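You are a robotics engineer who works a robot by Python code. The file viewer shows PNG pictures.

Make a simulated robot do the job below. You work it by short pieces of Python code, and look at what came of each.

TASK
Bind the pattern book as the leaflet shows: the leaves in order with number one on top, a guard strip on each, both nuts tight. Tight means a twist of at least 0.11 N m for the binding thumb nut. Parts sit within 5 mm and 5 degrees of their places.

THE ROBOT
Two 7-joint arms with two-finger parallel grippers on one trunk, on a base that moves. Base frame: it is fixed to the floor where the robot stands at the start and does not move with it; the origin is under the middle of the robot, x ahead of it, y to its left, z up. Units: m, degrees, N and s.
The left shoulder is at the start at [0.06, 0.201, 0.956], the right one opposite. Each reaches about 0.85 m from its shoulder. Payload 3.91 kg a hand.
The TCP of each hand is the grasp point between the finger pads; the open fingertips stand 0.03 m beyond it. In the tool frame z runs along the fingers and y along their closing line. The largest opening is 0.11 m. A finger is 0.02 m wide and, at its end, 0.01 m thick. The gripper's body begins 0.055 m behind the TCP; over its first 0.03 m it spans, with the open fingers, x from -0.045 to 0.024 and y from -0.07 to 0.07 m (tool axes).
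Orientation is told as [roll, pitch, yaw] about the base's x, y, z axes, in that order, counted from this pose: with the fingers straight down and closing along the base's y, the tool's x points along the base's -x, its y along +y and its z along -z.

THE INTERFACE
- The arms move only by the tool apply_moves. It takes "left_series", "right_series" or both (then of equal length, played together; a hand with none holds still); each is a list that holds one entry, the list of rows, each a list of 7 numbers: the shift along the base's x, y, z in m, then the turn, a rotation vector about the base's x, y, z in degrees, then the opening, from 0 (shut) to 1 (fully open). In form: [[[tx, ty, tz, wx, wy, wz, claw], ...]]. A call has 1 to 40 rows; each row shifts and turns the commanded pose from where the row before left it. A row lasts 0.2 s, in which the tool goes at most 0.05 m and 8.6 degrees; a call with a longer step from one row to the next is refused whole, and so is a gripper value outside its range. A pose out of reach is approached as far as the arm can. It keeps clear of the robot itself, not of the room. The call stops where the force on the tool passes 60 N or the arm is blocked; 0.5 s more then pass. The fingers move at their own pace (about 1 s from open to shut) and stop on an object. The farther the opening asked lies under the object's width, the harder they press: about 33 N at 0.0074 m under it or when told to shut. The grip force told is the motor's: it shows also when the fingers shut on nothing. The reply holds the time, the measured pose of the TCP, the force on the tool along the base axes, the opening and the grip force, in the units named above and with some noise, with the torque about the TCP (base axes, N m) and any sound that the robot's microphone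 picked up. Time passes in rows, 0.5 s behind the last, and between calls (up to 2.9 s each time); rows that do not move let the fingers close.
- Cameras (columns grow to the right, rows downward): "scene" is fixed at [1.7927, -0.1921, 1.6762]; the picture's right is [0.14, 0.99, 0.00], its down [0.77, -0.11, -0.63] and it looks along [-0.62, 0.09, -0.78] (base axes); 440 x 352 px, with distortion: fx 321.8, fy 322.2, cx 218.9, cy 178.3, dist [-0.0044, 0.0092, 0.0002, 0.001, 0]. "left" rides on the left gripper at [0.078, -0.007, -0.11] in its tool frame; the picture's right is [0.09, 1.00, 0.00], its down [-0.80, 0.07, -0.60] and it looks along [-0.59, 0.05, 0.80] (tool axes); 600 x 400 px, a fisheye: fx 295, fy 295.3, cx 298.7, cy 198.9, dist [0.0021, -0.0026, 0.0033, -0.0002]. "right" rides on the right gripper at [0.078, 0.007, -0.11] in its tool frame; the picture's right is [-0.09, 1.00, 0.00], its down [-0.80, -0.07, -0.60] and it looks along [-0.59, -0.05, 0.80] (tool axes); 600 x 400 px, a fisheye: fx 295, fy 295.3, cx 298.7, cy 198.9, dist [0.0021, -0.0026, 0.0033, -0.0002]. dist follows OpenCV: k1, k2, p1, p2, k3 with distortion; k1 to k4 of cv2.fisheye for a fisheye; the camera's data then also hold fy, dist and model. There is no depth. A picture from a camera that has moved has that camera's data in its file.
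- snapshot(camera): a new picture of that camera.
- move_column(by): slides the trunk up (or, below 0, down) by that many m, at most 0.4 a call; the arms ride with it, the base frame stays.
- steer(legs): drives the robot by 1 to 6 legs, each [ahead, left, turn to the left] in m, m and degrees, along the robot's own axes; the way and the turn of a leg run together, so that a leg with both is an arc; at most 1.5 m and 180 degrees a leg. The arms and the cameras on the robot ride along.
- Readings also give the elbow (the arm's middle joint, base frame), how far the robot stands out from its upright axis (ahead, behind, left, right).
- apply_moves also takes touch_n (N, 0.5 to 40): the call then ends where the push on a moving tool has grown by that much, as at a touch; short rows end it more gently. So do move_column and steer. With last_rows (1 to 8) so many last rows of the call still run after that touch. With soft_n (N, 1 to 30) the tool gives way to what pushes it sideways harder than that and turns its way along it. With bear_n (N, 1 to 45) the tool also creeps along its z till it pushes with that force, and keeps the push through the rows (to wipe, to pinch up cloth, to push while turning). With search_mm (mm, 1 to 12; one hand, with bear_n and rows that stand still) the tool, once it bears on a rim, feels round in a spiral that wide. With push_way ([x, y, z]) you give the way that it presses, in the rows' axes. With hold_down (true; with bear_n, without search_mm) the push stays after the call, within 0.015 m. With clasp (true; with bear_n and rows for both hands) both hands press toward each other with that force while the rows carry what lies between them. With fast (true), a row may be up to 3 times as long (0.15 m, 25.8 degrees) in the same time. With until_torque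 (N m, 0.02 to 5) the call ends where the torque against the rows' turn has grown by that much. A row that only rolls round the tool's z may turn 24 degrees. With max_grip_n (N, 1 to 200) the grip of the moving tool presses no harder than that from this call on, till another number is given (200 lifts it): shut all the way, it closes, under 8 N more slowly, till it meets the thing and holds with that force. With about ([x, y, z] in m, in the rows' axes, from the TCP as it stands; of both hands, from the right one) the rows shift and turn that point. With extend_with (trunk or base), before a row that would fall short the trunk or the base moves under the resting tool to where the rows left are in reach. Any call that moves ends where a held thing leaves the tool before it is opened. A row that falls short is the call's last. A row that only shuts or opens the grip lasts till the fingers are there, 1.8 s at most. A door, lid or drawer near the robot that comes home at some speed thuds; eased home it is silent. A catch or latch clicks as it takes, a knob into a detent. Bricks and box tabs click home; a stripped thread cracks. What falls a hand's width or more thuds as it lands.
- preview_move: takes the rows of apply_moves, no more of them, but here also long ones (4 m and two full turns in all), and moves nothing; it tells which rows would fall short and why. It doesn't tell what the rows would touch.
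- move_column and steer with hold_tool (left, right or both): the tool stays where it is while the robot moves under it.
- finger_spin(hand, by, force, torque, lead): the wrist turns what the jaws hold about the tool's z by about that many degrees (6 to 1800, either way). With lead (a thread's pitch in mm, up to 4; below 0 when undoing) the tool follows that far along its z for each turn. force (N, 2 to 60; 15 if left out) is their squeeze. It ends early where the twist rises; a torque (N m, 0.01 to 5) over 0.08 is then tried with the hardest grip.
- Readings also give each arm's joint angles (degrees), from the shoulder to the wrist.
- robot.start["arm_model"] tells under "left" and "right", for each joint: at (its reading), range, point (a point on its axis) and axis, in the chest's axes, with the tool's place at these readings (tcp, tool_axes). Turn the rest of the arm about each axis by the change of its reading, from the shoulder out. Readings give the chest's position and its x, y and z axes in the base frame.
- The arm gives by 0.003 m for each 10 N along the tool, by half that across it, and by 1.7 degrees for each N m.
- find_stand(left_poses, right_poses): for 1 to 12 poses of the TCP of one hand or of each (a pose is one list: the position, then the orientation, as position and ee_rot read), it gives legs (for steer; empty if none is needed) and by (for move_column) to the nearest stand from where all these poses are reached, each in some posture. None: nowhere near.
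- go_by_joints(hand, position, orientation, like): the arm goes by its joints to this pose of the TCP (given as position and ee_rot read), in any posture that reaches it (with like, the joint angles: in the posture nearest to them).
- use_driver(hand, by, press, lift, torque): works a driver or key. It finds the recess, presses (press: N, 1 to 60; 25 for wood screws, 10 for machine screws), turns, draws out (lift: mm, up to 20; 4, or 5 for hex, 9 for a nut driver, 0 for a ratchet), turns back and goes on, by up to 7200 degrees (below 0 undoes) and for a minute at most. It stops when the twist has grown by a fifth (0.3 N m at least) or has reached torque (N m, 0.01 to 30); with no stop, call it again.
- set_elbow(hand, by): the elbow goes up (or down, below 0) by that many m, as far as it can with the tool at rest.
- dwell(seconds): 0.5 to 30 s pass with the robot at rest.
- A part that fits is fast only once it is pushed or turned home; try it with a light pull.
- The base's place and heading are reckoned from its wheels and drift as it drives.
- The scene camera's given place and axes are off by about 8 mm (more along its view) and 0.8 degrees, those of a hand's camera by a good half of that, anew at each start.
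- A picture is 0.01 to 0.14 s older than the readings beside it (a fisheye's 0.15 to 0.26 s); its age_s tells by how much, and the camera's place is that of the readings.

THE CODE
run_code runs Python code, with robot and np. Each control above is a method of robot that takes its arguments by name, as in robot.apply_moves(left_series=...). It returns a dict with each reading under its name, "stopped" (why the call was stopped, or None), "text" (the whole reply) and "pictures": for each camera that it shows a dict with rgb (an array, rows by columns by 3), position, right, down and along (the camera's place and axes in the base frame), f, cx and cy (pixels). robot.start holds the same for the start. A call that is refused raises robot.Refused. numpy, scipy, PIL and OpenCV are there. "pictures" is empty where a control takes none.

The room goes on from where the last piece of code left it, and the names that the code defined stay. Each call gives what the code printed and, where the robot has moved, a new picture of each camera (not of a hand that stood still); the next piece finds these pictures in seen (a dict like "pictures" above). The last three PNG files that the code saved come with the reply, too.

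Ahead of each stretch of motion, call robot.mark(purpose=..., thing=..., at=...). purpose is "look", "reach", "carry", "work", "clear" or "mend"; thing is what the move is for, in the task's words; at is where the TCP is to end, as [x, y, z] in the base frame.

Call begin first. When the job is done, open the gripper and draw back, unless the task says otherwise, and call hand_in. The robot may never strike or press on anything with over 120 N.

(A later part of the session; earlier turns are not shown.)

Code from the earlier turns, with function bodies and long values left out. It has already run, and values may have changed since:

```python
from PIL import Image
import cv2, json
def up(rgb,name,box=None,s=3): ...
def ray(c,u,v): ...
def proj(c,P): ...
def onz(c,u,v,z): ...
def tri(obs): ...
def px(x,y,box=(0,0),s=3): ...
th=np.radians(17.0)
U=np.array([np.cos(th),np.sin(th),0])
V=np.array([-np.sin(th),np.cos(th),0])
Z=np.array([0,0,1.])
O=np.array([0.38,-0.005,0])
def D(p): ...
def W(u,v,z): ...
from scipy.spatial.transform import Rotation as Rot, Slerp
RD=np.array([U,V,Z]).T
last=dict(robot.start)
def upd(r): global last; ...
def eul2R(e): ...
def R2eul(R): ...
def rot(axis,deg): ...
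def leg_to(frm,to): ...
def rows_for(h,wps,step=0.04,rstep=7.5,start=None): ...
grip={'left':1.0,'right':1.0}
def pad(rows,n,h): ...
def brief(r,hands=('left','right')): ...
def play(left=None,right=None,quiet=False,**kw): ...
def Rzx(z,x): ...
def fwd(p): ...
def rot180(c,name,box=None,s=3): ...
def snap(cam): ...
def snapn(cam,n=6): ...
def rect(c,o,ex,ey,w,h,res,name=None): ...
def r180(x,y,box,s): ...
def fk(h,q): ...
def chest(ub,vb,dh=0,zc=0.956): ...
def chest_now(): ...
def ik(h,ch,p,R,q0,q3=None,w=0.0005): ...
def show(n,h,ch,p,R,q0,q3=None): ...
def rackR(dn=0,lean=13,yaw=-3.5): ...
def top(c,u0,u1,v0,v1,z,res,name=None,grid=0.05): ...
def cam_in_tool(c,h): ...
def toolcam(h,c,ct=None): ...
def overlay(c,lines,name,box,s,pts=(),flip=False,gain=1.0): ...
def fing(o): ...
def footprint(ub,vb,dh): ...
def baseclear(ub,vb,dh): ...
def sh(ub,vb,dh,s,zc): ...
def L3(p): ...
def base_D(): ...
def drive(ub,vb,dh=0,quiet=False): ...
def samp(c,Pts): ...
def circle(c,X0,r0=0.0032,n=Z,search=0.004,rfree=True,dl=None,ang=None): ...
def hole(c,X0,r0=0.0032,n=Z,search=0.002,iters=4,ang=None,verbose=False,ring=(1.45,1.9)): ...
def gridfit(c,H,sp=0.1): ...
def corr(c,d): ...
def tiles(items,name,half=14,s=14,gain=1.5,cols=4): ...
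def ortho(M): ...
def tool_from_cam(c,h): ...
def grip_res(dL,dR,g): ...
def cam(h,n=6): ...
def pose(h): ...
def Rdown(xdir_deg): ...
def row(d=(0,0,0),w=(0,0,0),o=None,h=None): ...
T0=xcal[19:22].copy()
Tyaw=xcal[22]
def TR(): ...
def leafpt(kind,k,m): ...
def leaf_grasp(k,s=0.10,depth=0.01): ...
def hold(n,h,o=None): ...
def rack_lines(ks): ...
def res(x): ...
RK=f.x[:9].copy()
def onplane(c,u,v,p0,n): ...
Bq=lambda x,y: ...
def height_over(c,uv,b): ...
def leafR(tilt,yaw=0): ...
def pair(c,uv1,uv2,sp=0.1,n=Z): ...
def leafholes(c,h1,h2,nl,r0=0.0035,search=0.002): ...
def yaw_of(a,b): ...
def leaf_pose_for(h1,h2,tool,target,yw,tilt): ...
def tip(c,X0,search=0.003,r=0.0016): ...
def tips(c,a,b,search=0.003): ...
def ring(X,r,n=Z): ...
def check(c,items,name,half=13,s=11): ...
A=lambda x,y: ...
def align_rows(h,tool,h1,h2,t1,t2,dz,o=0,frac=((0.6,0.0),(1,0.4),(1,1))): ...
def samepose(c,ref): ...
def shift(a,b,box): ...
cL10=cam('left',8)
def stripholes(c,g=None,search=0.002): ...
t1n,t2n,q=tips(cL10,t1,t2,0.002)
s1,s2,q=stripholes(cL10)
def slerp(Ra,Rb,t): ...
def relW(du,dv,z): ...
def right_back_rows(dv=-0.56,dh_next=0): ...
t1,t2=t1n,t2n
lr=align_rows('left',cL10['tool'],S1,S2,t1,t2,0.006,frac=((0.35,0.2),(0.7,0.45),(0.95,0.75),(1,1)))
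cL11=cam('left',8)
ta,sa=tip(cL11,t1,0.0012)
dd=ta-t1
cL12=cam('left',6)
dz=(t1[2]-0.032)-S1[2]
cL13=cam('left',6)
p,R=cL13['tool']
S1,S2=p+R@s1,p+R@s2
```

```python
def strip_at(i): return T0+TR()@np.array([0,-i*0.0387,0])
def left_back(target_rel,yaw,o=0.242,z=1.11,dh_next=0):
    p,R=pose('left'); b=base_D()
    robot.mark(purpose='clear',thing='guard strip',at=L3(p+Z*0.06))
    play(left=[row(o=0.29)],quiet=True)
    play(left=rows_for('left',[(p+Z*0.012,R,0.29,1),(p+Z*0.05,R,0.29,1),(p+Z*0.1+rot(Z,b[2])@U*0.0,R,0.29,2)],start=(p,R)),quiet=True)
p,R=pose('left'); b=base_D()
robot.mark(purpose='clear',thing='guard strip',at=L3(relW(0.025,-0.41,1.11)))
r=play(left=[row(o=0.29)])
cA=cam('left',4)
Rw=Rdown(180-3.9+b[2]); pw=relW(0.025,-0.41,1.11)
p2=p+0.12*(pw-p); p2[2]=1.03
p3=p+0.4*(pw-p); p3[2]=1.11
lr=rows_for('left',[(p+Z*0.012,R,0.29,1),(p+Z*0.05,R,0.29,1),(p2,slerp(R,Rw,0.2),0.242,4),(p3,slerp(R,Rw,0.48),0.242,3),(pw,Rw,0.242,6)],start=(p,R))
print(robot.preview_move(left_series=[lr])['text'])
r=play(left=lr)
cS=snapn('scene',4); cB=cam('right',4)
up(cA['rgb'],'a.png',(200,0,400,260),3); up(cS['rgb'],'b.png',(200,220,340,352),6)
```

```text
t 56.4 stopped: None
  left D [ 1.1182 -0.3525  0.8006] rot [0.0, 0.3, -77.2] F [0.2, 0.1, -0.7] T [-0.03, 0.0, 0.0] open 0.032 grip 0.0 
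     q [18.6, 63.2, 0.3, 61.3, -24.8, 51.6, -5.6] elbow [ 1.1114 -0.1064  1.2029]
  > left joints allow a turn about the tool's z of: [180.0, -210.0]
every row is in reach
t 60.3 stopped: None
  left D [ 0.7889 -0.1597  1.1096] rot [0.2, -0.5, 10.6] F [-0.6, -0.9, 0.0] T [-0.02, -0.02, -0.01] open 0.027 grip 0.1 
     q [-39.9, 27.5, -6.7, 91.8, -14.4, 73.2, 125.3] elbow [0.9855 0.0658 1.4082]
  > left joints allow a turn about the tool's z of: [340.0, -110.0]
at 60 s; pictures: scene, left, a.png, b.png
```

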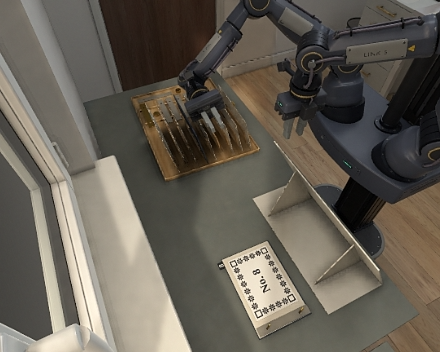

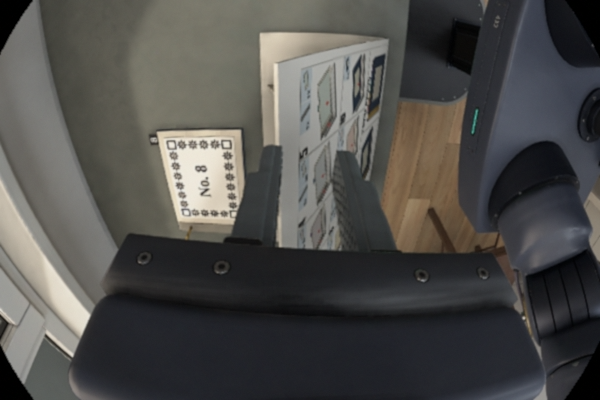

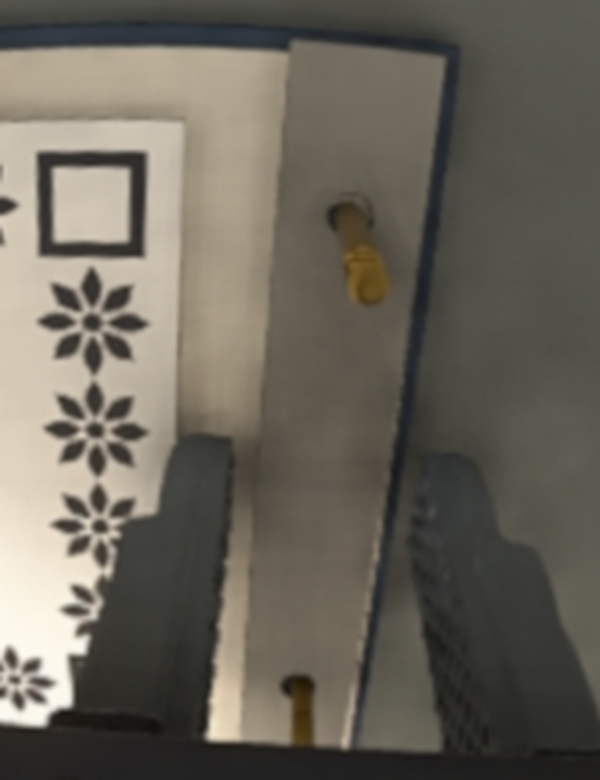

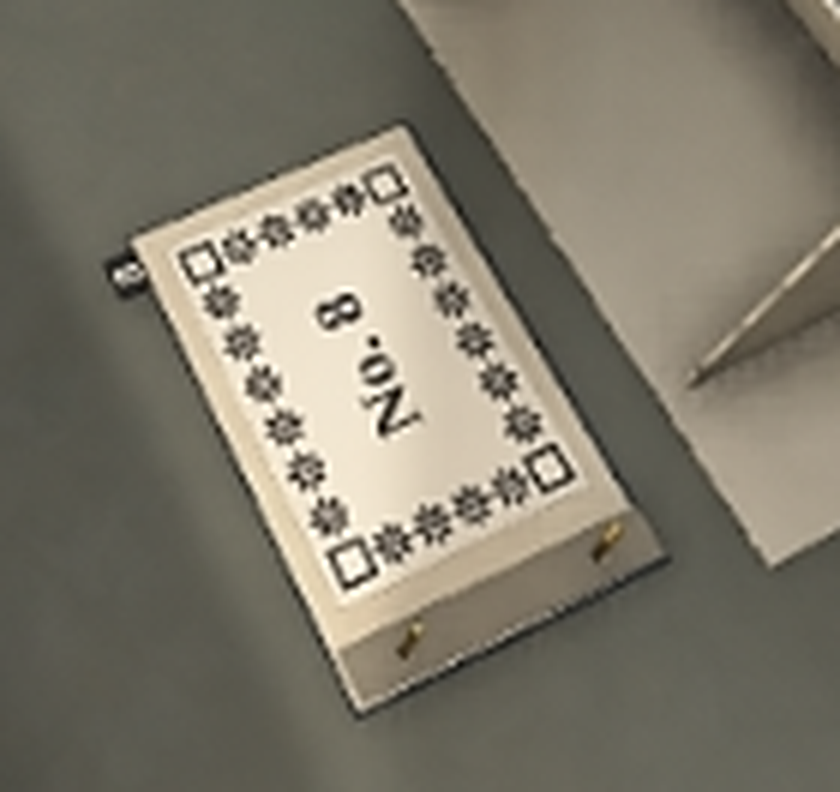

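```python
T0c=D(T0).copy(); Tyawc=Tyaw
def set_frame(Onew,thnew):
    global O,U,V,RD,T0,th
    th=thnew; O=np.array([Onew[0],Onew[1],0.]); U=np.array([np.cos(th),np.sin(th),0]); V=np.array([-np.sin(th),np.cos(th),0]); RD=np.array([U,V,Z]).T; T0=W(*T0c)
def reanchor(Pm,Pw):
    """Pm: where the frame says the points are, Pw: where they are seen"""
    Pm=np.array(Pm)[:,:2]; Pw=np.array(Pw)[:,:2]; w=np.ones(len(Pm))
    for _ in range(5):
        cm=np.average(Pm,0,w); cw=np.average(Pw,0,w); a=Pm-cm; b=Pw-cw
        ang=np.arctan2((w*(a[:,0]*b[:,1]-a[:,1]*b[:,0])).sum(),(w*(a*b).sum(1)).sum()); R2=np.array([[np.cos(ang),-np.sin(ang)],[np.sin(ang),np.cos(ang)]])
        e=np.linalg.norm(a@R2.T-b,axis=1); w=1/(1+(e/0.0007)**2)
    print('drift',np.round(RD[:2,:2].T@(cw-cm)*1e3,1),'mm',round(np.degrees(ang),2),'deg; residuals',np.round(e*1e3,1))
    set_frame(cw+R2@(O[:2]-cm),th+ang)
left_strips=[1,2,3,4,5,6]
def tray_holes(idx=None):
    return np.array([strip_at(i)+TR()[:,0]*j*0.0497 for i in (idx or left_strips) for j in(-1,1)])
def visible(c,Q,m=6):
    uv=proj(c,Q); return (uv[:,1]>m)&(uv[:,1]<232)&(uv[:,0]>40)&(uv[:,0]<560)
def find_tray(c,Q,rng=0.02):
    Q=Q[visible(c,Q)]; cm=Q.mean(0)
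    res=0.0005; lo=D(cm)[:2]-0.2
    im=rect(c,W(lo[0],lo[1],Q[0,2]),U,V,0.4,0.4,res).astype(np.float32)
    k=np.zeros((29,29),np.float32); yy,xx=np.mgrid[-14:15,-14:15]; rr=np.hypot(xx,yy)*res
    ringk=((rr>0.0045)&(rr<0.007)).astype(np.float32); ringk/=ringk.sum(); inn=(rr<0.0028).astype(np.float32); inn/=inn.sum()
    mo=cv2.filter2D(im,-1,ringk); vo=np.sqrt(np.maximum((cv2.filter2D(im*im,-1,ringk)-mo*mo).sum(2),0))
    di=np.sqrt(np.maximum((cv2.filter2D(im*im,-1,inn)-2*mo*cv2.filter2D(im,-1,inn)+mo*mo).sum(2),0))
    s=np.minimum(di,60)-1.5*np.minimum(vo,40)
    best=None; g=np.arange(-rng,rng,res)
    for a in np.arange(-3,3.01,0.25):
        q=np.array([D(cm+rot(Z,a)@(x-cm))[:2] for x in Q])
        tot=sum(s[np.ix_(((qq[1]+g-lo[1])/res).astype(int),((qq[0]+g-lo[0])/res).astype(int))] for qq in q)/len(q)
        j,i=np.unravel_index(np.argmax(tot),tot.shape)
        if best is None or tot[j,i]>best[0]: best=(tot[j,i],a,g[i],g[j])
    print('coarse',np.round(best,4))
    Pw=[hole(c,cm+rot(Z,best[1])@(x-cm)+best[2]*U+best[3]*V,search=0.001)[0] for x in Q]
    reanchor(Q,Pw)
robot.mark(purpose='reach',thing='guard strip and leaf 7',at=L3(strip_at(1)+Z*0.33))
r=drive(0.2,0.275,0)
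cT=cam('left'); find_tray(cT,tray_holes()); print(base_D())
overlay(cT,[ring(x,0.0035) for x in tray_holes()]+rack_lines(range(9)),'a.png',(60,0,400,250),4);
```

```text
t 64.0 stopped: None
  left D [ 0.229  -0.1376  1.1095] rot [0.2, -0.5, 12.4] F [-0.2, 0.1, -0.1] T [0.01, 0.0, 0.02] open 0.027 grip 0.0 
     q [-39.9, 27.5, -6.7, 91.8, -14.4, 73.2, 125.3] elbow [0.4184 0.0963 1.4081]
  right D [ 0.0533 -0.281   1.0392] rot [-88.8, 75.7, 103.8] F [0.1, 0.7, -0.3] T [0.02, 0.01, 0.01] open 0.0166 grip 0.1 
     q [26.8, 53.5, 13.8, 76.9, -123.5, -81.5, -115.5] elbow [-0.1739 -0.0208  1.2404]
leg [-0.01  -0.583  2.5  ] base [ 0.2153  0.2718 -0.4   ]
coarse [46.2122 -0.75   -0.0095  0.004 ]
drift [-9.8  4.3] mm -0.83 deg; residuals [1.4 0.5 0.1 0.1 0.1 0.  0.3 0.3 0.1 0.3 0.3 0.3]
[0.2179 0.2676 0.4254]
at 64 s; pictures: scene, right, left, a.png
```

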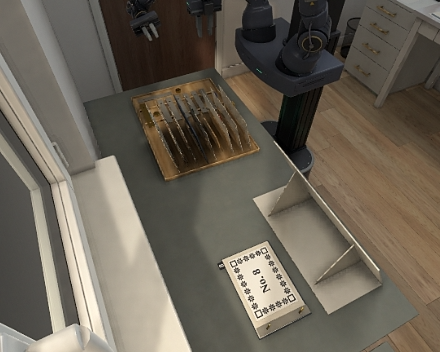

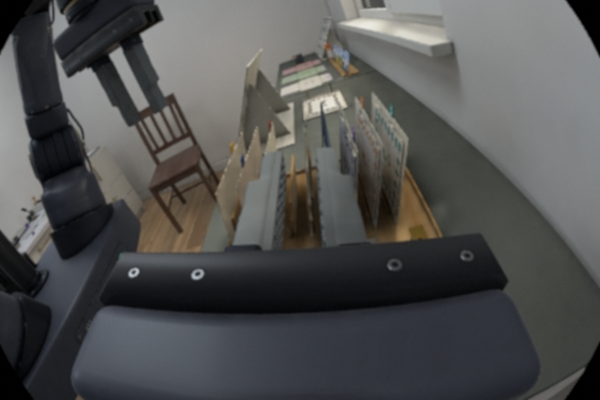

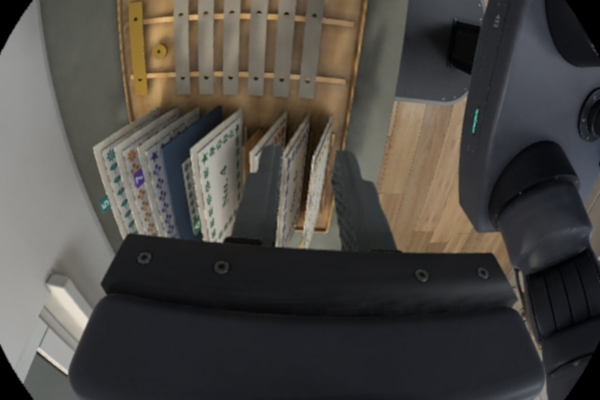

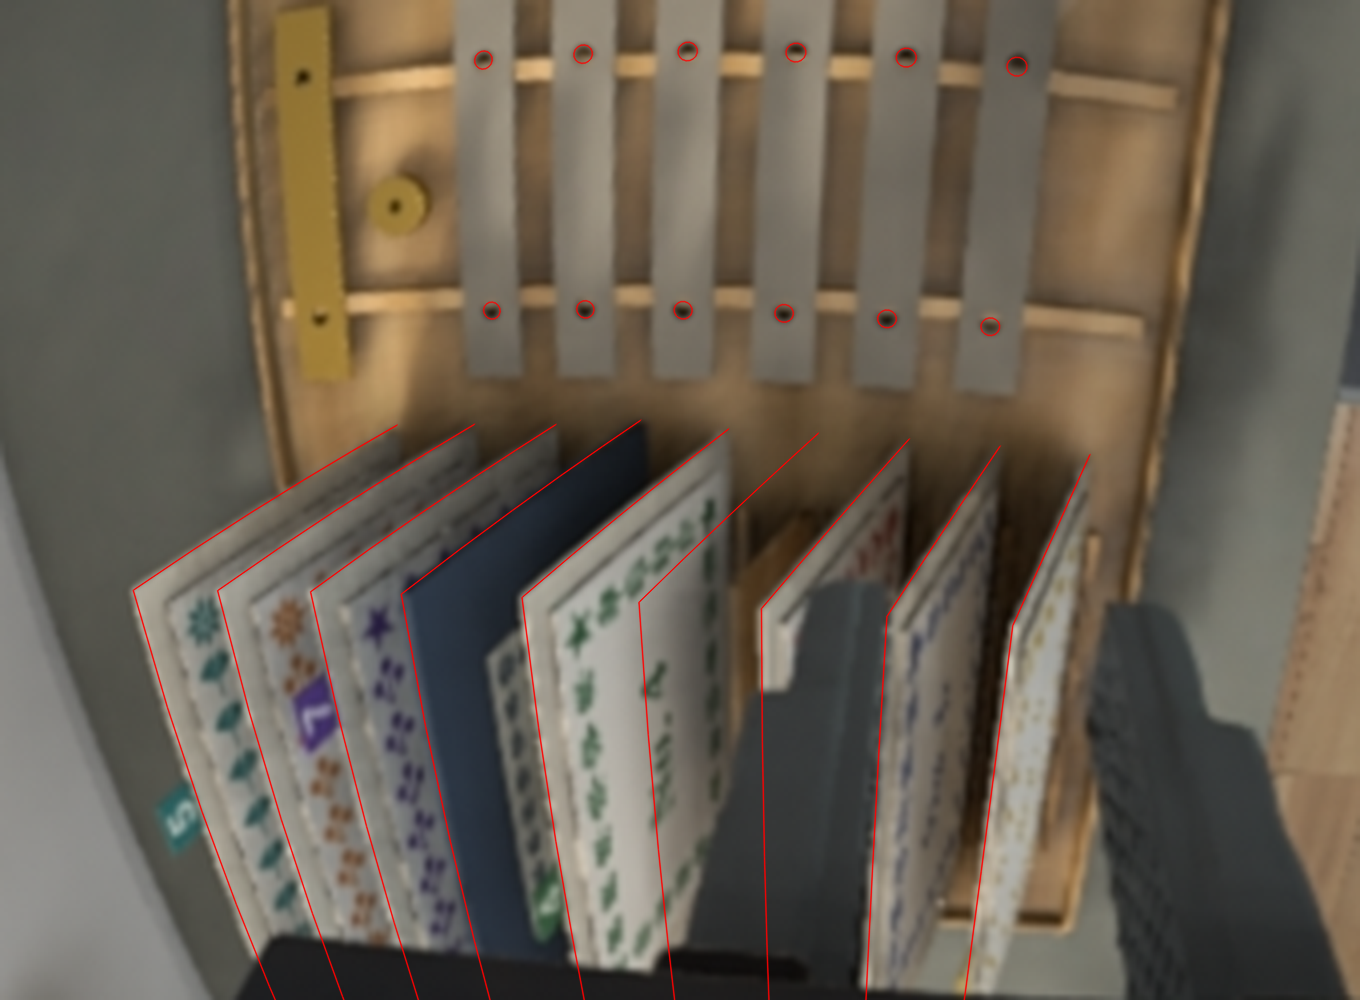

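```python
def strip_down(i,X=None,yaw=None,h=0.038):
    X=strip_at(i) if X is None else X
    Rg=Rdown(180+(Tyaw if yaw is None else yaw)); p,R=pose('left')
    robot.mark(purpose='reach',thing='guard strip',at=L3(X+Z*0.024))
    pm=X+Z*0.17 if p[2]>X[2]+0.25 else None
    w=([(pm,Rg,grip['left'],None)] if pm is not None else [])+[(X+Z*(h+0.012),Rg,grip['left'],3),(X+Z*h,Rg,grip['left'],1)]
    play(left=rows_for('left',w,step=0.045,start=(p,R)))
    c=cam('left'); p,R=c['tool']
    g=[R.T@(X+Rg[:,0]*0.05-p),R.T@(X-Rg[:,0]*0.05-p)]
    a,b,q=stripholes(c,g,0.003); print('holes in tool',a,b,q)
    check(c,[(p+R@a,0.0035,Z),(p+R@b,0.0035,Z)],'a.png',s=9)
    return c,a,b
def strip_grip(c,a,b,zt=0.024,o=None):
    p,R=c['tool']; m=(a+b)/2; d=R@np.array([m[0],m[1],m[2]-zt]); dy=yaw_of(rot(Z,-90)@R@(a-b),0*a)-yaw_of(rot(Z,-90)@R[:,0],0*a)
    print('shift',RD.T@d*1e3,'turn',dy)
    assert np.hypot(d[0],d[1])<0.005 and abs(dy)<2 and -0.022<d[2]<-0.008
    o=grip['left']
    r=play(left=rows_for('left',[(p+d*[1,1,0.3],rot(Z,dy)@R,o,1),(p+d,rot(Z,dy)@R,o,2)],start=(p,R)),touch_n=5,quiet=True)
    if r['stopped']: brief(r,['left']); return False
    r=play(left=[row(o=0.0)],max_grip_n=25); return 0.021<last['left_opening']<0.0245
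c,a,b=strip_down(1)
```

```text
t 65.9 stopped: None
  left D [ 0.2195 -0.129   0.816 ] rot [0.2, 0.1, 12.4] F [0.3, -0.2, 0.5] T [0.05, 0.0, 0.01] open 0.027 grip 0.0 
     q [-34.3, 60.7, -11.2, 105.1, -18.4, 25.4, 131.2] elbow [ 0.3164 -0.032   1.3059]
  > left joints allow a turn about the tool's z of: [340.0, -110.0]
holes in tool [0.0533 0.0009 0.0406] [-0.0467  0.0006  0.0406] (np.float64(3.67), np.float64(3.29), 0.04, 0.1)
at 66 s; pictures: scene, left, a.png
```

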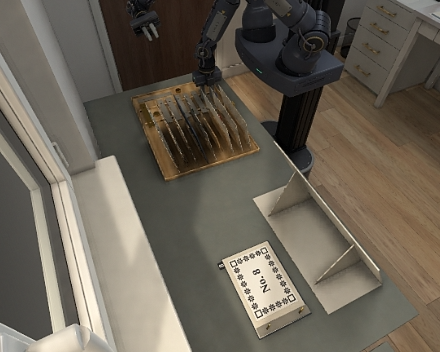

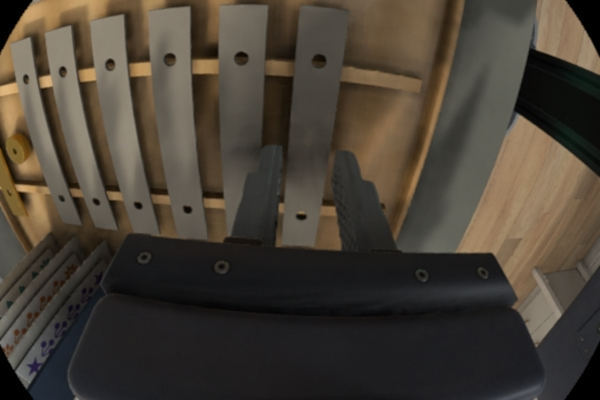

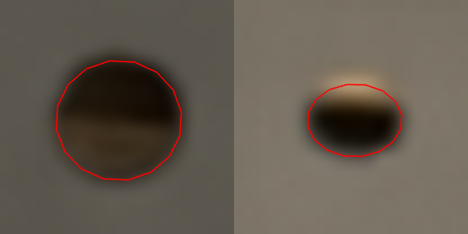

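```python
ok=strip_grip(c,a,b,0.025); print(ok)
T0c[2]=0.7768; RK[[0,1,2,3,5,6]]*=1.008; T0=W(*T0c); SP=0.0390
def strip_at(i): return T0+TR()@np.array([0,-i*SP,0])
def tray_holes(idx=None): return np.array([strip_at(i)+TR()[:,0]*j*0.05 for i in (idx or left_strips) for j in(-1,1)])
cG=cam('left'); print(stripholes(cG))
left_strips.remove(1)
# take the close view for a finer fix of the tray
Q=tray_holes([2,3,4]); Q=Q[visible(cG,Q)]; Pw=[hole(cG,x,search=0.003)[0] for x in Q]; print([np.round(RD.T@(y-x)*1e3,1) for x,y in zip(Q,Pw)])
up(cG['rgb'],'a.png',(100,0,440,260),3)
```

```text
shift [ -3.271    1.0169 -15.5717] turn -0.20498576492053422
t 68.0 stopped: None
  left D [ 0.2181 -0.1271  0.8014] rot [0.0, 0.0, 11.9] F [0.7, 0.8, 0.0] T [0.0, 0.0, 0.01] open 0.0231 grip 23.3 
     q [-34.6, 63.3, -11.6, 104.5, -18.3, 23.3, 131.4] elbow [ 0.3078 -0.0365  1.2938]
  > left joints allow a turn about the tool's z of: [340.0, -110.0]
True
(array([ 0.0496, -0.0001,  0.0235]), array([-0.0504,  0.    ,  0.0235]), (np.float64(3.72), np.float64(3.35), 0.06, 0.05))
[array([-1.2,  3. ,  0. ]), array([-1.2,  3.1,  0. ]), array([-0.9,  2.6,  0. ]), array([-1.1,  3.3,  0. ]), array([-0.9,  2.5,  0. ])]
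at 68 s; pictures: scene, left, a.png
```

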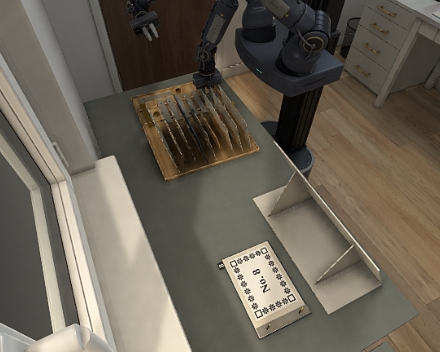

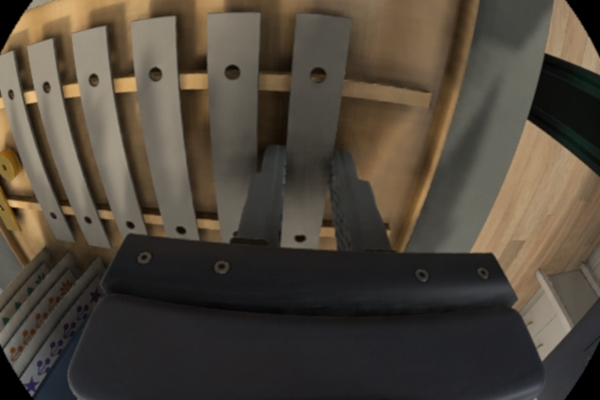

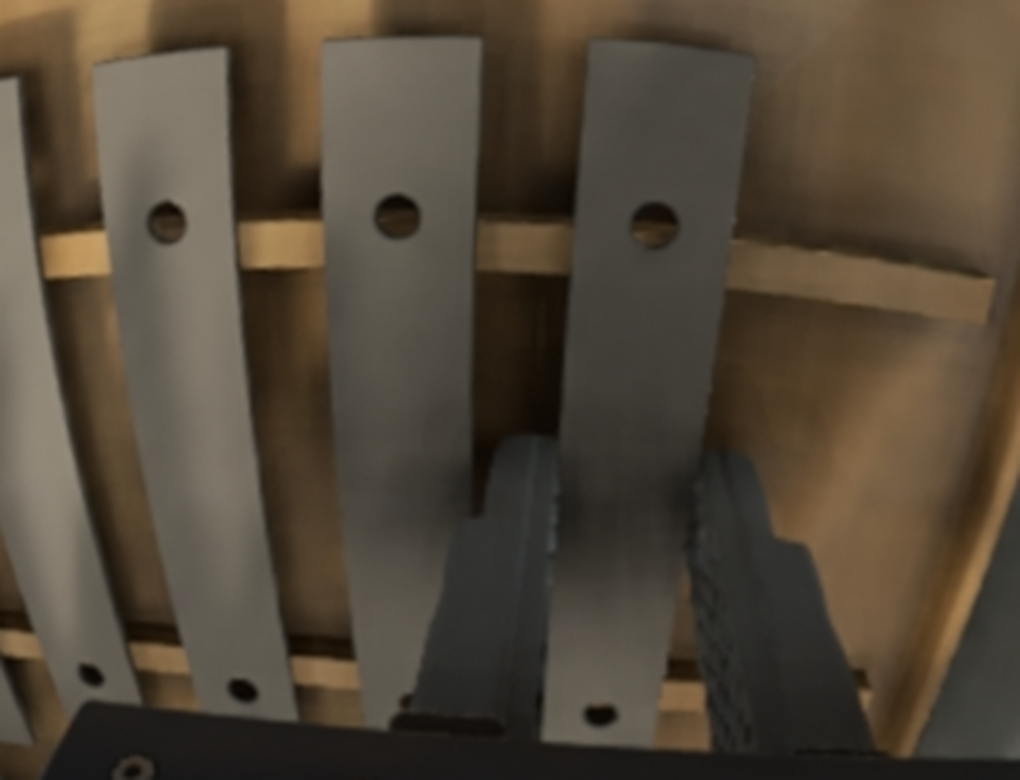

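```python
set_frame(O+RD@np.array([-0.001,0.002,0]),th)
def to_leaf(k,name,dh=0,extra_delay=0,lcarry=(0.41,-0.59,1.04),lturn=-10):
    pl,Rl=pose('left'); b=base_D()
    lrows=rows_for('left',[(pl+Z*0.02,Rl,0,1),(pl+Z*0.20,rot(Z,lturn)@Rl,0,4),(relW(*lcarry),Rdown(90-1.8+b[2]),0,11)],start=(pl,Rl))
    pg,Rg=leaf_grasp(k); ppre=pg-Rg[:,2]*0.06
    pr,Rr_=pose('right')
    rrows=hold(7+extra_delay,'right')+rows_for('right',[(ppre-Rg[:,2]*0.025+Z*0.008,Rg,0.146,7),(ppre,Rg,0.146,2)],start=(pr,Rr_))
    n=max(len(lrows),len(rrows))
    t=robot.preview_move(left_series=[pad(lrows,n,'left')],right_series=[pad(rrows,n,'right')])['text']; print(t)
    assert t.startswith('every row')
    robot.mark(purpose='reach',thing=name+' (the left hand lifts its part away)',at=L3(pg))
    play(left=lrows,right=rrows)
    return edge_view(k)
def edge_view(k):
    c=cam('right'); p,R=c['tool']; pg,Rg=leaf_grasp(k); e=R.T@(pg-Rg[:,2]*0.01-p); print('leaf edge in tool',e)
    res=0.0002
    im=rect(c,p+R@np.array([0.075,-0.06,e[2]]),R[:,1],-R[:,0],0.12,0.15,res).astype(float); im=np.ascontiguousarray(np.clip(im*1.4,0,255).astype(np.uint8))
    for y in range(-50,51,5):
        x=int((y*1e-3+0.06)/res); cv2.line(im,(x,0),(x,14 if y%10==0 else 7),(255,0,0),1)
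        if y%10==0: cv2.putText(im,str(y),(x-8,28),0,0.4,(255,0,0),1)
    for xx in range(70,-71,-10):
        yy=int((0.075-xx*1e-3)/res); cv2.circle(im,(300,yy),1,(255,0,0),-1); cv2.putText(im,str(xx),(2,yy+4),0,0.4,(255,0,0),1)
    ov=overlay(c,rack_lines([j for j in rack]),None,(150,0,450,260),750/260,gain=1.3)
    Image.fromarray(np.hstack([im[:749],ov[:749]])).save('a.png'); return c,e
rack=[0,1,2,4,5,6,7,8]
cE,e=to_leaf(6,'leaf 7')
```

```text
every row is in reach
t 72.4 stopped: None
  left D [ 0.6334 -0.3215  1.0416] rot [-0.2, 0.2, -75.1] F [0.2, 0.7, -0.1] T [0.02, -0.04, -0.03] open 0.0231 grip 22.8 
     q [17.8, 44.9, 5.2, 48.7, -23.2, 82.2, -13.6] elbow [ 0.5677 -0.0157  1.2925]
  right D [ 0.2581 -0.3275  0.8669] rot [-89.1, 75.7, 103.2] F [0.2, -0.3, -0.9] T [0.02, -0.01, 0.02] open 0.0166 grip 0.1 
     q [12.4, 86.0, 15.5, 58.5, -118.0, -65.9, -126.0] elbow [-0.0594 -0.1214  1.0895]
  > left joints allow a turn about the tool's z of: [170.0, -200.0]
  > right joints allow a turn about the tool's z of: [300.0, -50.0]
leaf edge in tool [0.0014 0.0006 0.05  ]
at 72 s; pictures: scene, right, left, a.png
```

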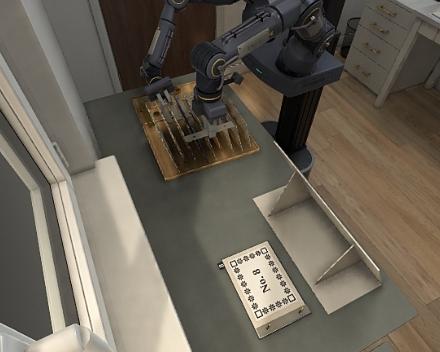

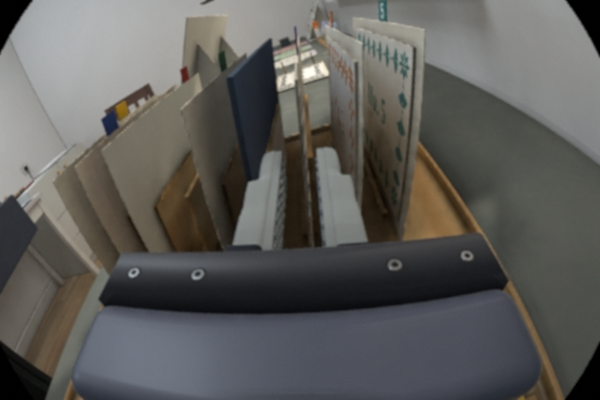

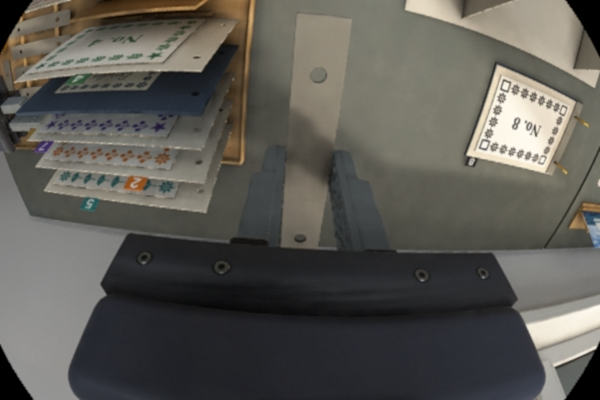

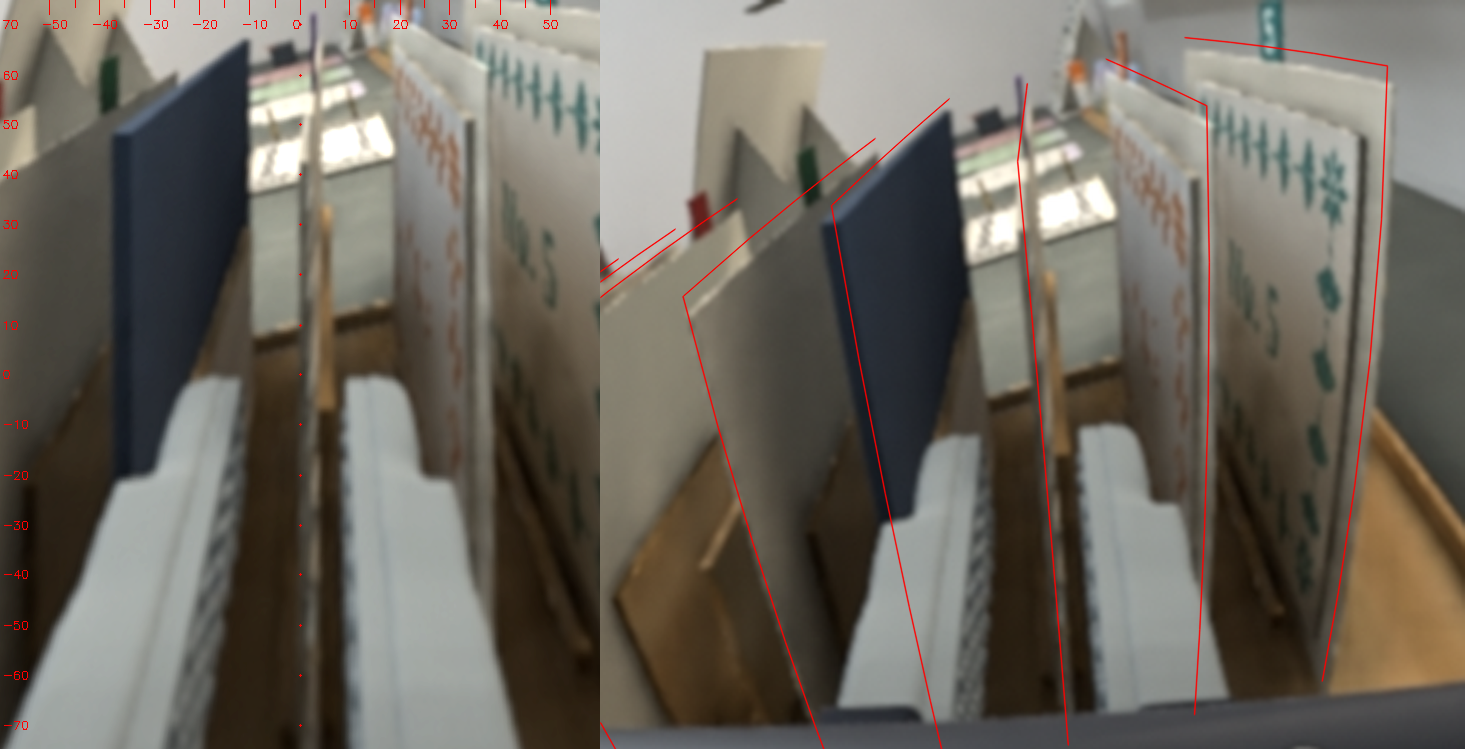

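```python
def take_leaf(k,c,e,yoff,name,xoff=-0.005,dh=0,omin=0.0015,omax=0.004):
    p,R=c['tool']; pg,Rg=leaf_grasp(k)
    d=R@np.array([e[0]+xoff,yoff,e[2]+0.01])
    r=play(right=rows_for('right',[(p+R@np.array([e[0]+xoff,yoff,0.012]),Rg,0.146,1),(p+d,Rg,0.146,3)],start=(p,R)),quiet=True)
    F=np.linalg.norm(last['right_contact_force']); 
    if r['stopped'] or F>3: brief(r,['right']); return False
    r=play(right=[row(o=0.0)],max_grip_n=200)
    if not omin<last['right_opening']<omax or np.linalg.norm(last['right_contact_force'])>8: return False
    robot.mark(purpose='carry',thing=name,at=L3(W(0.907,-0.367,0.84)))
    al=RK[4]; up_=TR()@np.array([0,-np.sin(al),np.cos(al)]); nrm=TR()@np.array([0,np.cos(al),np.sin(al)])
    p,R=pose('right'); b=base_D()
    p2=p+up_*0.195+nrm*0.004-TR()[:,0]*0.04
    w=[(p+up_*0.02+nrm*0.0015,R,0,1),(p2,R,0,5)]
    if dh==0: w.append((relW(0.075,-0.605,1.06),leafR(11,-1.7+b[2]),0,10))
    rr=rows_for('right',w,start=(p,R)); t=robot.preview_move(right_series=[rr])['text']; print(t)
    if not t.startswith('every row'): return False
    r=play(right=rr); rack.remove(k); return omin<last['right_opening']<omax
ok=take_leaf(6,cE,e,0.0017,'leaf 7'); print(ok)
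```

```text
t 74.1 stopped: None
  right D [ 0.3193 -0.3333  0.8609] rot [-90.7, 75.8, 101.4] F [-1.0, 1.0, 0.6] T [0.09, -0.1, 0.13] open 0.0027 grip 33.6 
     q [6.7, 90.9, 17.1, 53.6, -115.4, -62.2, -125.7] elbow [-0.0205 -0.1268  1.0729]
  > right joints allow a turn about the tool's z of: [300.0, -50.0]
every row is in reach
t 77.8 stopped: None
  right D [ 0.2984 -0.3407  1.0616] rot [-78.7, 0.2, 104.9] F [0.2, 0.4, 0.5] T [-0.04, 0.05, 0.05] open 0.0024 grip 33.0 
     q [-5.5, 60.8, 5.4, 65.3, -115.9, -62.4, -28.0] elbow [-0.0177 -0.086   1.2587]
  > right joints allow a turn about the tool's z of: [200.0, -160.0]
True
at 78 s; pictures: scene, right
```

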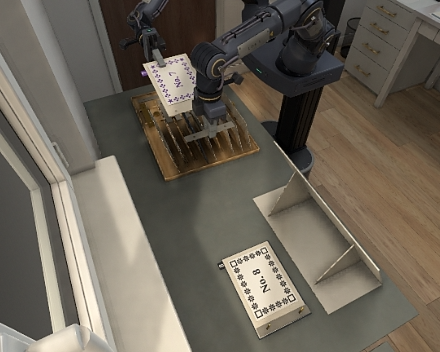

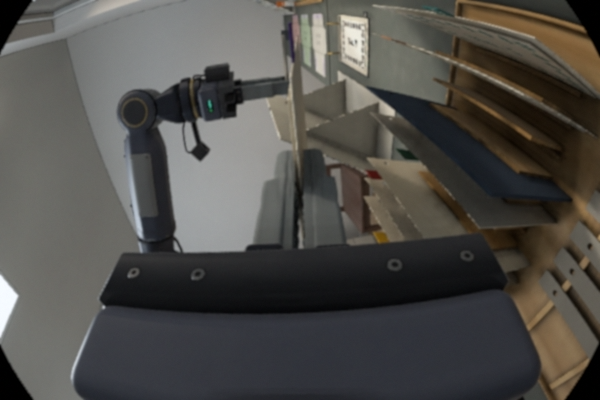

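```python
POST=[D(t1),D(t2)]; POST=[np.array([1.1236,-0.3062,0.809]),np.array([1.1162,-0.4059,0.809])]
def find_posts(c,a,b,rng=0.018):
    g=np.arange(-rng,rng,0.0005); G=np.array([x*U+y*V for x in g for y in g]); n=len(g)
    def smap(X):
        def yel(P_): I=samp(c,P_); return (I[...,0]-I[...,2])/(I.sum(-1)+30)
        C=X+G; s=(yel(C)+yel(C-Z*0.004)+yel(C-Z*0.008))/3
        o=np.max([yel(C+d) for d in(U*0.0055,-U*0.0055,Z*0.004-V*0.004)],0)
        return (s-o).reshape(n,n)
    A_,B_=smap(a),smap(b); best=None
    for k in range(-8,9):
        Bs=np.roll(B_,-k,0); tot=A_+Bs; i,j=np.unravel_index(np.argmax(tot),tot.shape)
        if best is None or tot[i,j]>best[0]: best=(tot[i,j],i,j,k)
    _,i,j,k=best; a=a+g[i]*U+g[j]*V; b=b+(g[i]+k*0.0005)*U+g[j]*V
    print('coarse posts',round(best[0],3),D(a),D(b)); return a,b
HT=[np.array([-0.0761,0.0003,0.2158]),np.array([0.0239,0.0003,0.2158])]
def survey(HT=HT,hs=0.008):
    cl=cam('left'); tool=pose('right'); p,R=tool; nl=-R[:,1]
    a,b=find_posts(cl,W(*POST[0]),W(*POST[1])); a,b,q=tips(cl,a,b,0.0015); print('tips',D(a),D(b),q[2:],yaw_of(a,b))
    h1,h2,q=leafholes(cl,p+R@HT[0],p+R@HT[1],nl,search=hs); print('holes',D(h1),D(h2),q,'in tool',R.T@(h1-p),R.T@(h2-p))
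    check(cl,[(a,0.0016,Z),(b,0.0016,Z),(h1,0.0035,nl),(h2,0.0035,nl)],'a.png',s=9)
    return cl,tool,a,b,h1,h2
r=drive(0.785,0.25,-2)
cl,tool,t1,t2,h1,h2=survey()
```

```text
t 81.3 stopped: None
  left D [ 1.173  -0.3682  1.0421] rot [-0.3, 0.2, -78.3] F [0.3, 0.1, -0.3] T [-0.02, 0.01, 0.0] open 0.0231 grip 22.9 
     q [18.0, 44.9, 5.7, 48.7, -23.5, 82.2, -13.5] elbow [ 1.1236 -0.0603  1.2925]
  right D [ 0.8375 -0.3679  1.0611] rot [-78.7, 0.4, 101.9] F [-0.2, -0.3, 0.6] T [-0.04, 0.08, 0.0] open 0.0024 grip 32.8 
     q [-5.5, 60.7, 5.4, 65.5, -115.9, -62.3, -28.3] elbow [ 0.537  -0.0997  1.257 ]
leg [ 0.008  0.566 -2.425] base [ 0.785   0.244  -2.8746]
coarse posts 0.265 [ 1.1331 -0.3117  0.809 ] [ 1.1257 -0.4114  0.809 ]
tips [ 1.1311 -0.3124  0.8071] [ 1.1247 -0.4122  0.8071] (np.float64(9.7), np.float64(9.0)) -3.6895314840320013
holes [ 1.0523 -0.3143  1.0183] [ 1.0443 -0.414   1.0183] (np.float64(3.57), np.float64(3.42), 0.03, 0.05) in tool [-0.0713 -0.001   0.213 ] [ 0.0287 -0.0002  0.2126]
at 81 s; pictures: scene, right, left, a.png
```

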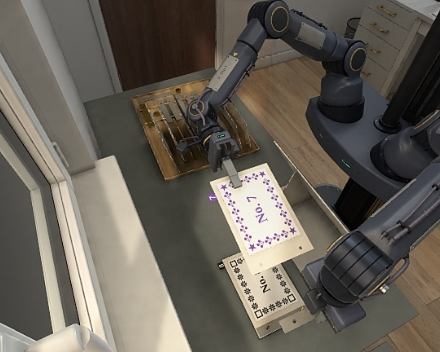

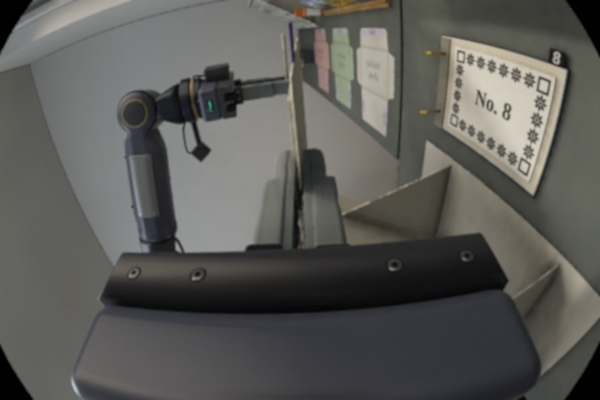

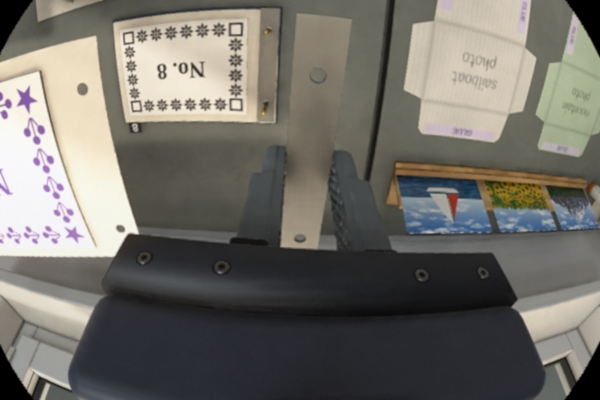

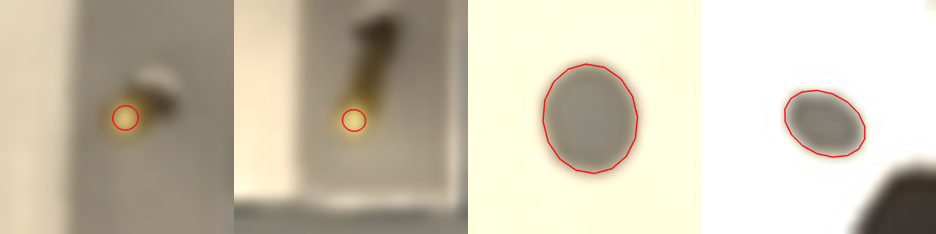

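```python
def stage(tool,t1,t2,h1,h2,tilt=12):
    yw=yaw_of(t1,t2); pm=(t1+t2)/2; pm[2]=0.809; eu=rot(Z,yw)@U; ev=rot(Z,yw)@V
    ps,Rs=leaf_pose_for(h1,h2,tool,pm-eu*0.023+Z*0.014,yw,tilt)
    pl=pm+eu*0.055-ev*0.003; pl[2]=0.865
    p,R=tool; a_,b_=R.T@(h1-p),R.T@(h2-p)
    rr=rows_for('right',[(p+(ps-p)*0.93,Rs,0,5),(ps,Rs,0,1)],start=tool); p0,R0_=pose('left'); lr=rows_for('left',[(p0+(pl-p0)*0.93,Rdown(90+yw),0,5),(pl,Rdown(90+yw),0,1)])
    t=robot.preview_move(left_series=[lr],right_series=[rr])['text']; assert t.startswith('every row'),t
    play(left=lr,right=rr)
    cl=cam('left',8); tool=pose('right'); p,R=tool; nl=-R[:,1]
    a,b=find_posts(cl,t1,t2,0.005); a,b,q=tips(cl,a,b,0.002); print('tips',D(a),D(b),q[2:],yaw_of(a,b))
    h1,h2,q=leafholes(cl,p+R@a_,p+R@b_,nl,search=0.004); print('holes',D(h1),D(h2),q,'in tool',R.T@(h1-p),R.T@(h2-p))
    check(cl,[(a,0.0016,Z),(b,0.0016,Z),(h1,0.0035,nl),(h2,0.0035,nl)],'a.png',s=9)
    return cl,tool,a,b,h1,h2
def over(tool,t1,t2,h1,h2,dz=0.004):
    assert abs(t1[2]-0.809)<0.003 and 0.007<h1[2]-t1[2]<0.022,(t1,h1)
    play(right=align_rows('right',tool,h1,h2,t1,t2,dz,frac=((0.6,0.1),(0.95,0.6),(1,1))),quiet=True)
    cl=cam('left',8); tool=pose('right'); nl=-tool[1][:,1]
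    g1,g2,q=leafholes(cl,t1+Z*dz,t2+Z*dz,nl,search=0.003); print('over',q,RD.T@(g1-t1)*1e3,RD.T@(g2-t2)*1e3)
    check(cl,[(g1,0.0035,nl),(g2,0.0035,nl),(t1,0.0016,Z),(t2,0.0016,Z)],'b.png',s=9)
    return cl,tool,g1,g2
cl,tool,t1,t2,h1,h2=stage(tool,t1,t2,h1,h2)
cl,tool,g1,g2=over(tool,t1,t2,h1,h2)
```

```text
t 83.0 stopped: None
  left D [ 1.1808 -0.3691  0.8632] rot [-0.1, -0.2, -77.8] F [-1.0, 0.0, -0.5] T [0.01, 0.03, 0.03] open 0.0231 grip 22.6 
     q [23.6, 57.6, 3.2, 56.0, -24.4, 60.5, -12.3] elbow [ 1.1396 -0.0943  1.2242]
  right D [ 0.8939 -0.3683  0.8663] rot [-78.2, -0.1, 102.7] F [0.4, -0.6, -0.7] T [-0.01, 0.02, 0.01] open 0.0024 grip 33.0 
     q [-4.7, 87.6, 5.1, 50.7, -112.7, -59.7, -41.1] elbow [ 0.5859 -0.1443  1.117 ]
  > left joints allow a turn about the tool's z of: [170.0, -210.0]
  > right joints allow a turn about the tool's z of: [210.0, -140.0]
coarse posts 0.424 [ 1.1316 -0.3094  0.8071] [ 1.1252 -0.4092  0.8071]
tips [ 1.1304 -0.3101  0.8089] [ 1.1237 -0.4099  0.8089] (np.float64(16.5), np.float64(15.0)) -3.8492280447938896
holes [ 1.1067 -0.3101  0.8237] [ 1.1009 -0.4099  0.8237] (np.float64(3.55), np.float64(3.52), 0.07, 0.03) in tool [-0.0727 -0.0001  0.2134] [ 0.0273 -0.0001  0.2136]
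shift [ 23.1281   1.8013 -10.8402] turn -0.5
over (np.float64(3.5), np.float64(3.53), 0.07, 0.11) [-0.1635 -1.4452  1.9808] [-0.4679 -1.4243  1.9808]
at 84 s; pictures: scene, right, left, a.png, b.png
```

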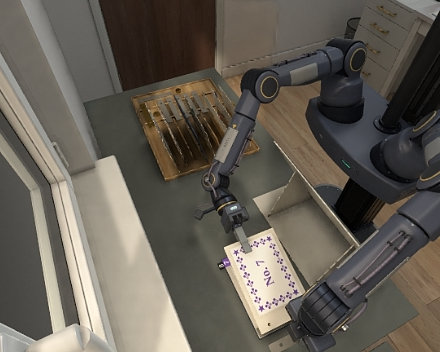

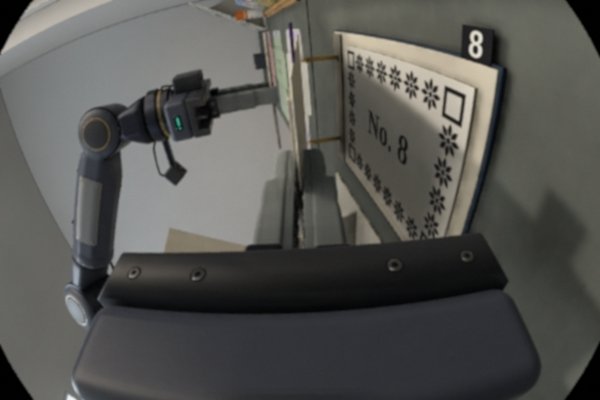

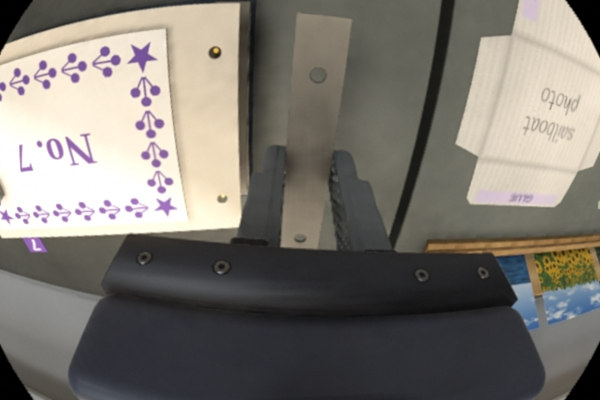

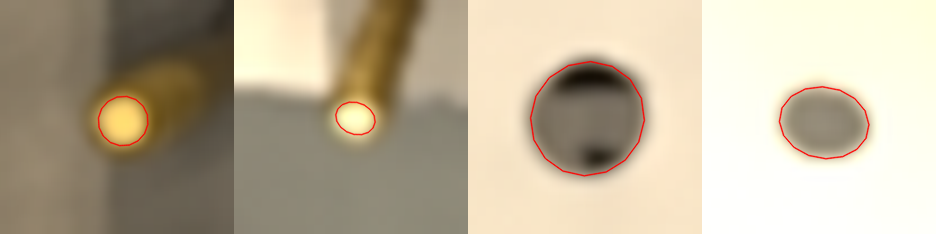

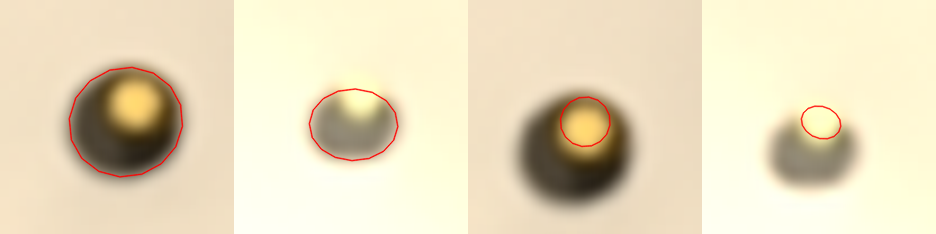

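```python
def thread_leaf(tool,g1,g2,t1,t2,depth=0.016):
    r=play(right=align_rows('right',tool,g1,g2,t1,t2,-depth,frac=((1,0.02),(1,0.2),(1,0.6),(1,1))),touch_n=4)
    cl=cam('left',6); p,R=pose('right'); a,b=[p+R@tool[1].T@(g-tool[0]) for g in(g1,g2)]
    print('holes now',RD.T@(a-t1)*1e3,RD.T@(b-t2)*1e3)
    check(cl,[(a,0.0035,Z),(b,0.0035,Z)],'a.png',half=22,s=9); return not r['stopped']
ok=thread_leaf(tool,g1,g2,t1,t2)
```

```text
shift [  0.3378   0.7942 -17.9808] turn 0.17
t 85.8 stopped: None
  right D [ 0.9176 -0.3671  0.8384] rot [-78.1, -0.1, 102.3] F [-0.5, -1.0, -0.8] T [-0.01, 0.06, 0.0] open 0.0024 grip 33.1 
     q [-5.7, 92.8, 6.6, 46.3, -113.1, -57.6, -41.4] elbow [ 0.6029 -0.1423  1.0877]
  > right joints allow a turn about the tool's z of: [210.0, -140.0]
holes now [  1.6105  -0.2028 -15.4589] [  1.3195  -0.1828 -15.3828]
at 86 s; pictures: scene, right, a.png
```

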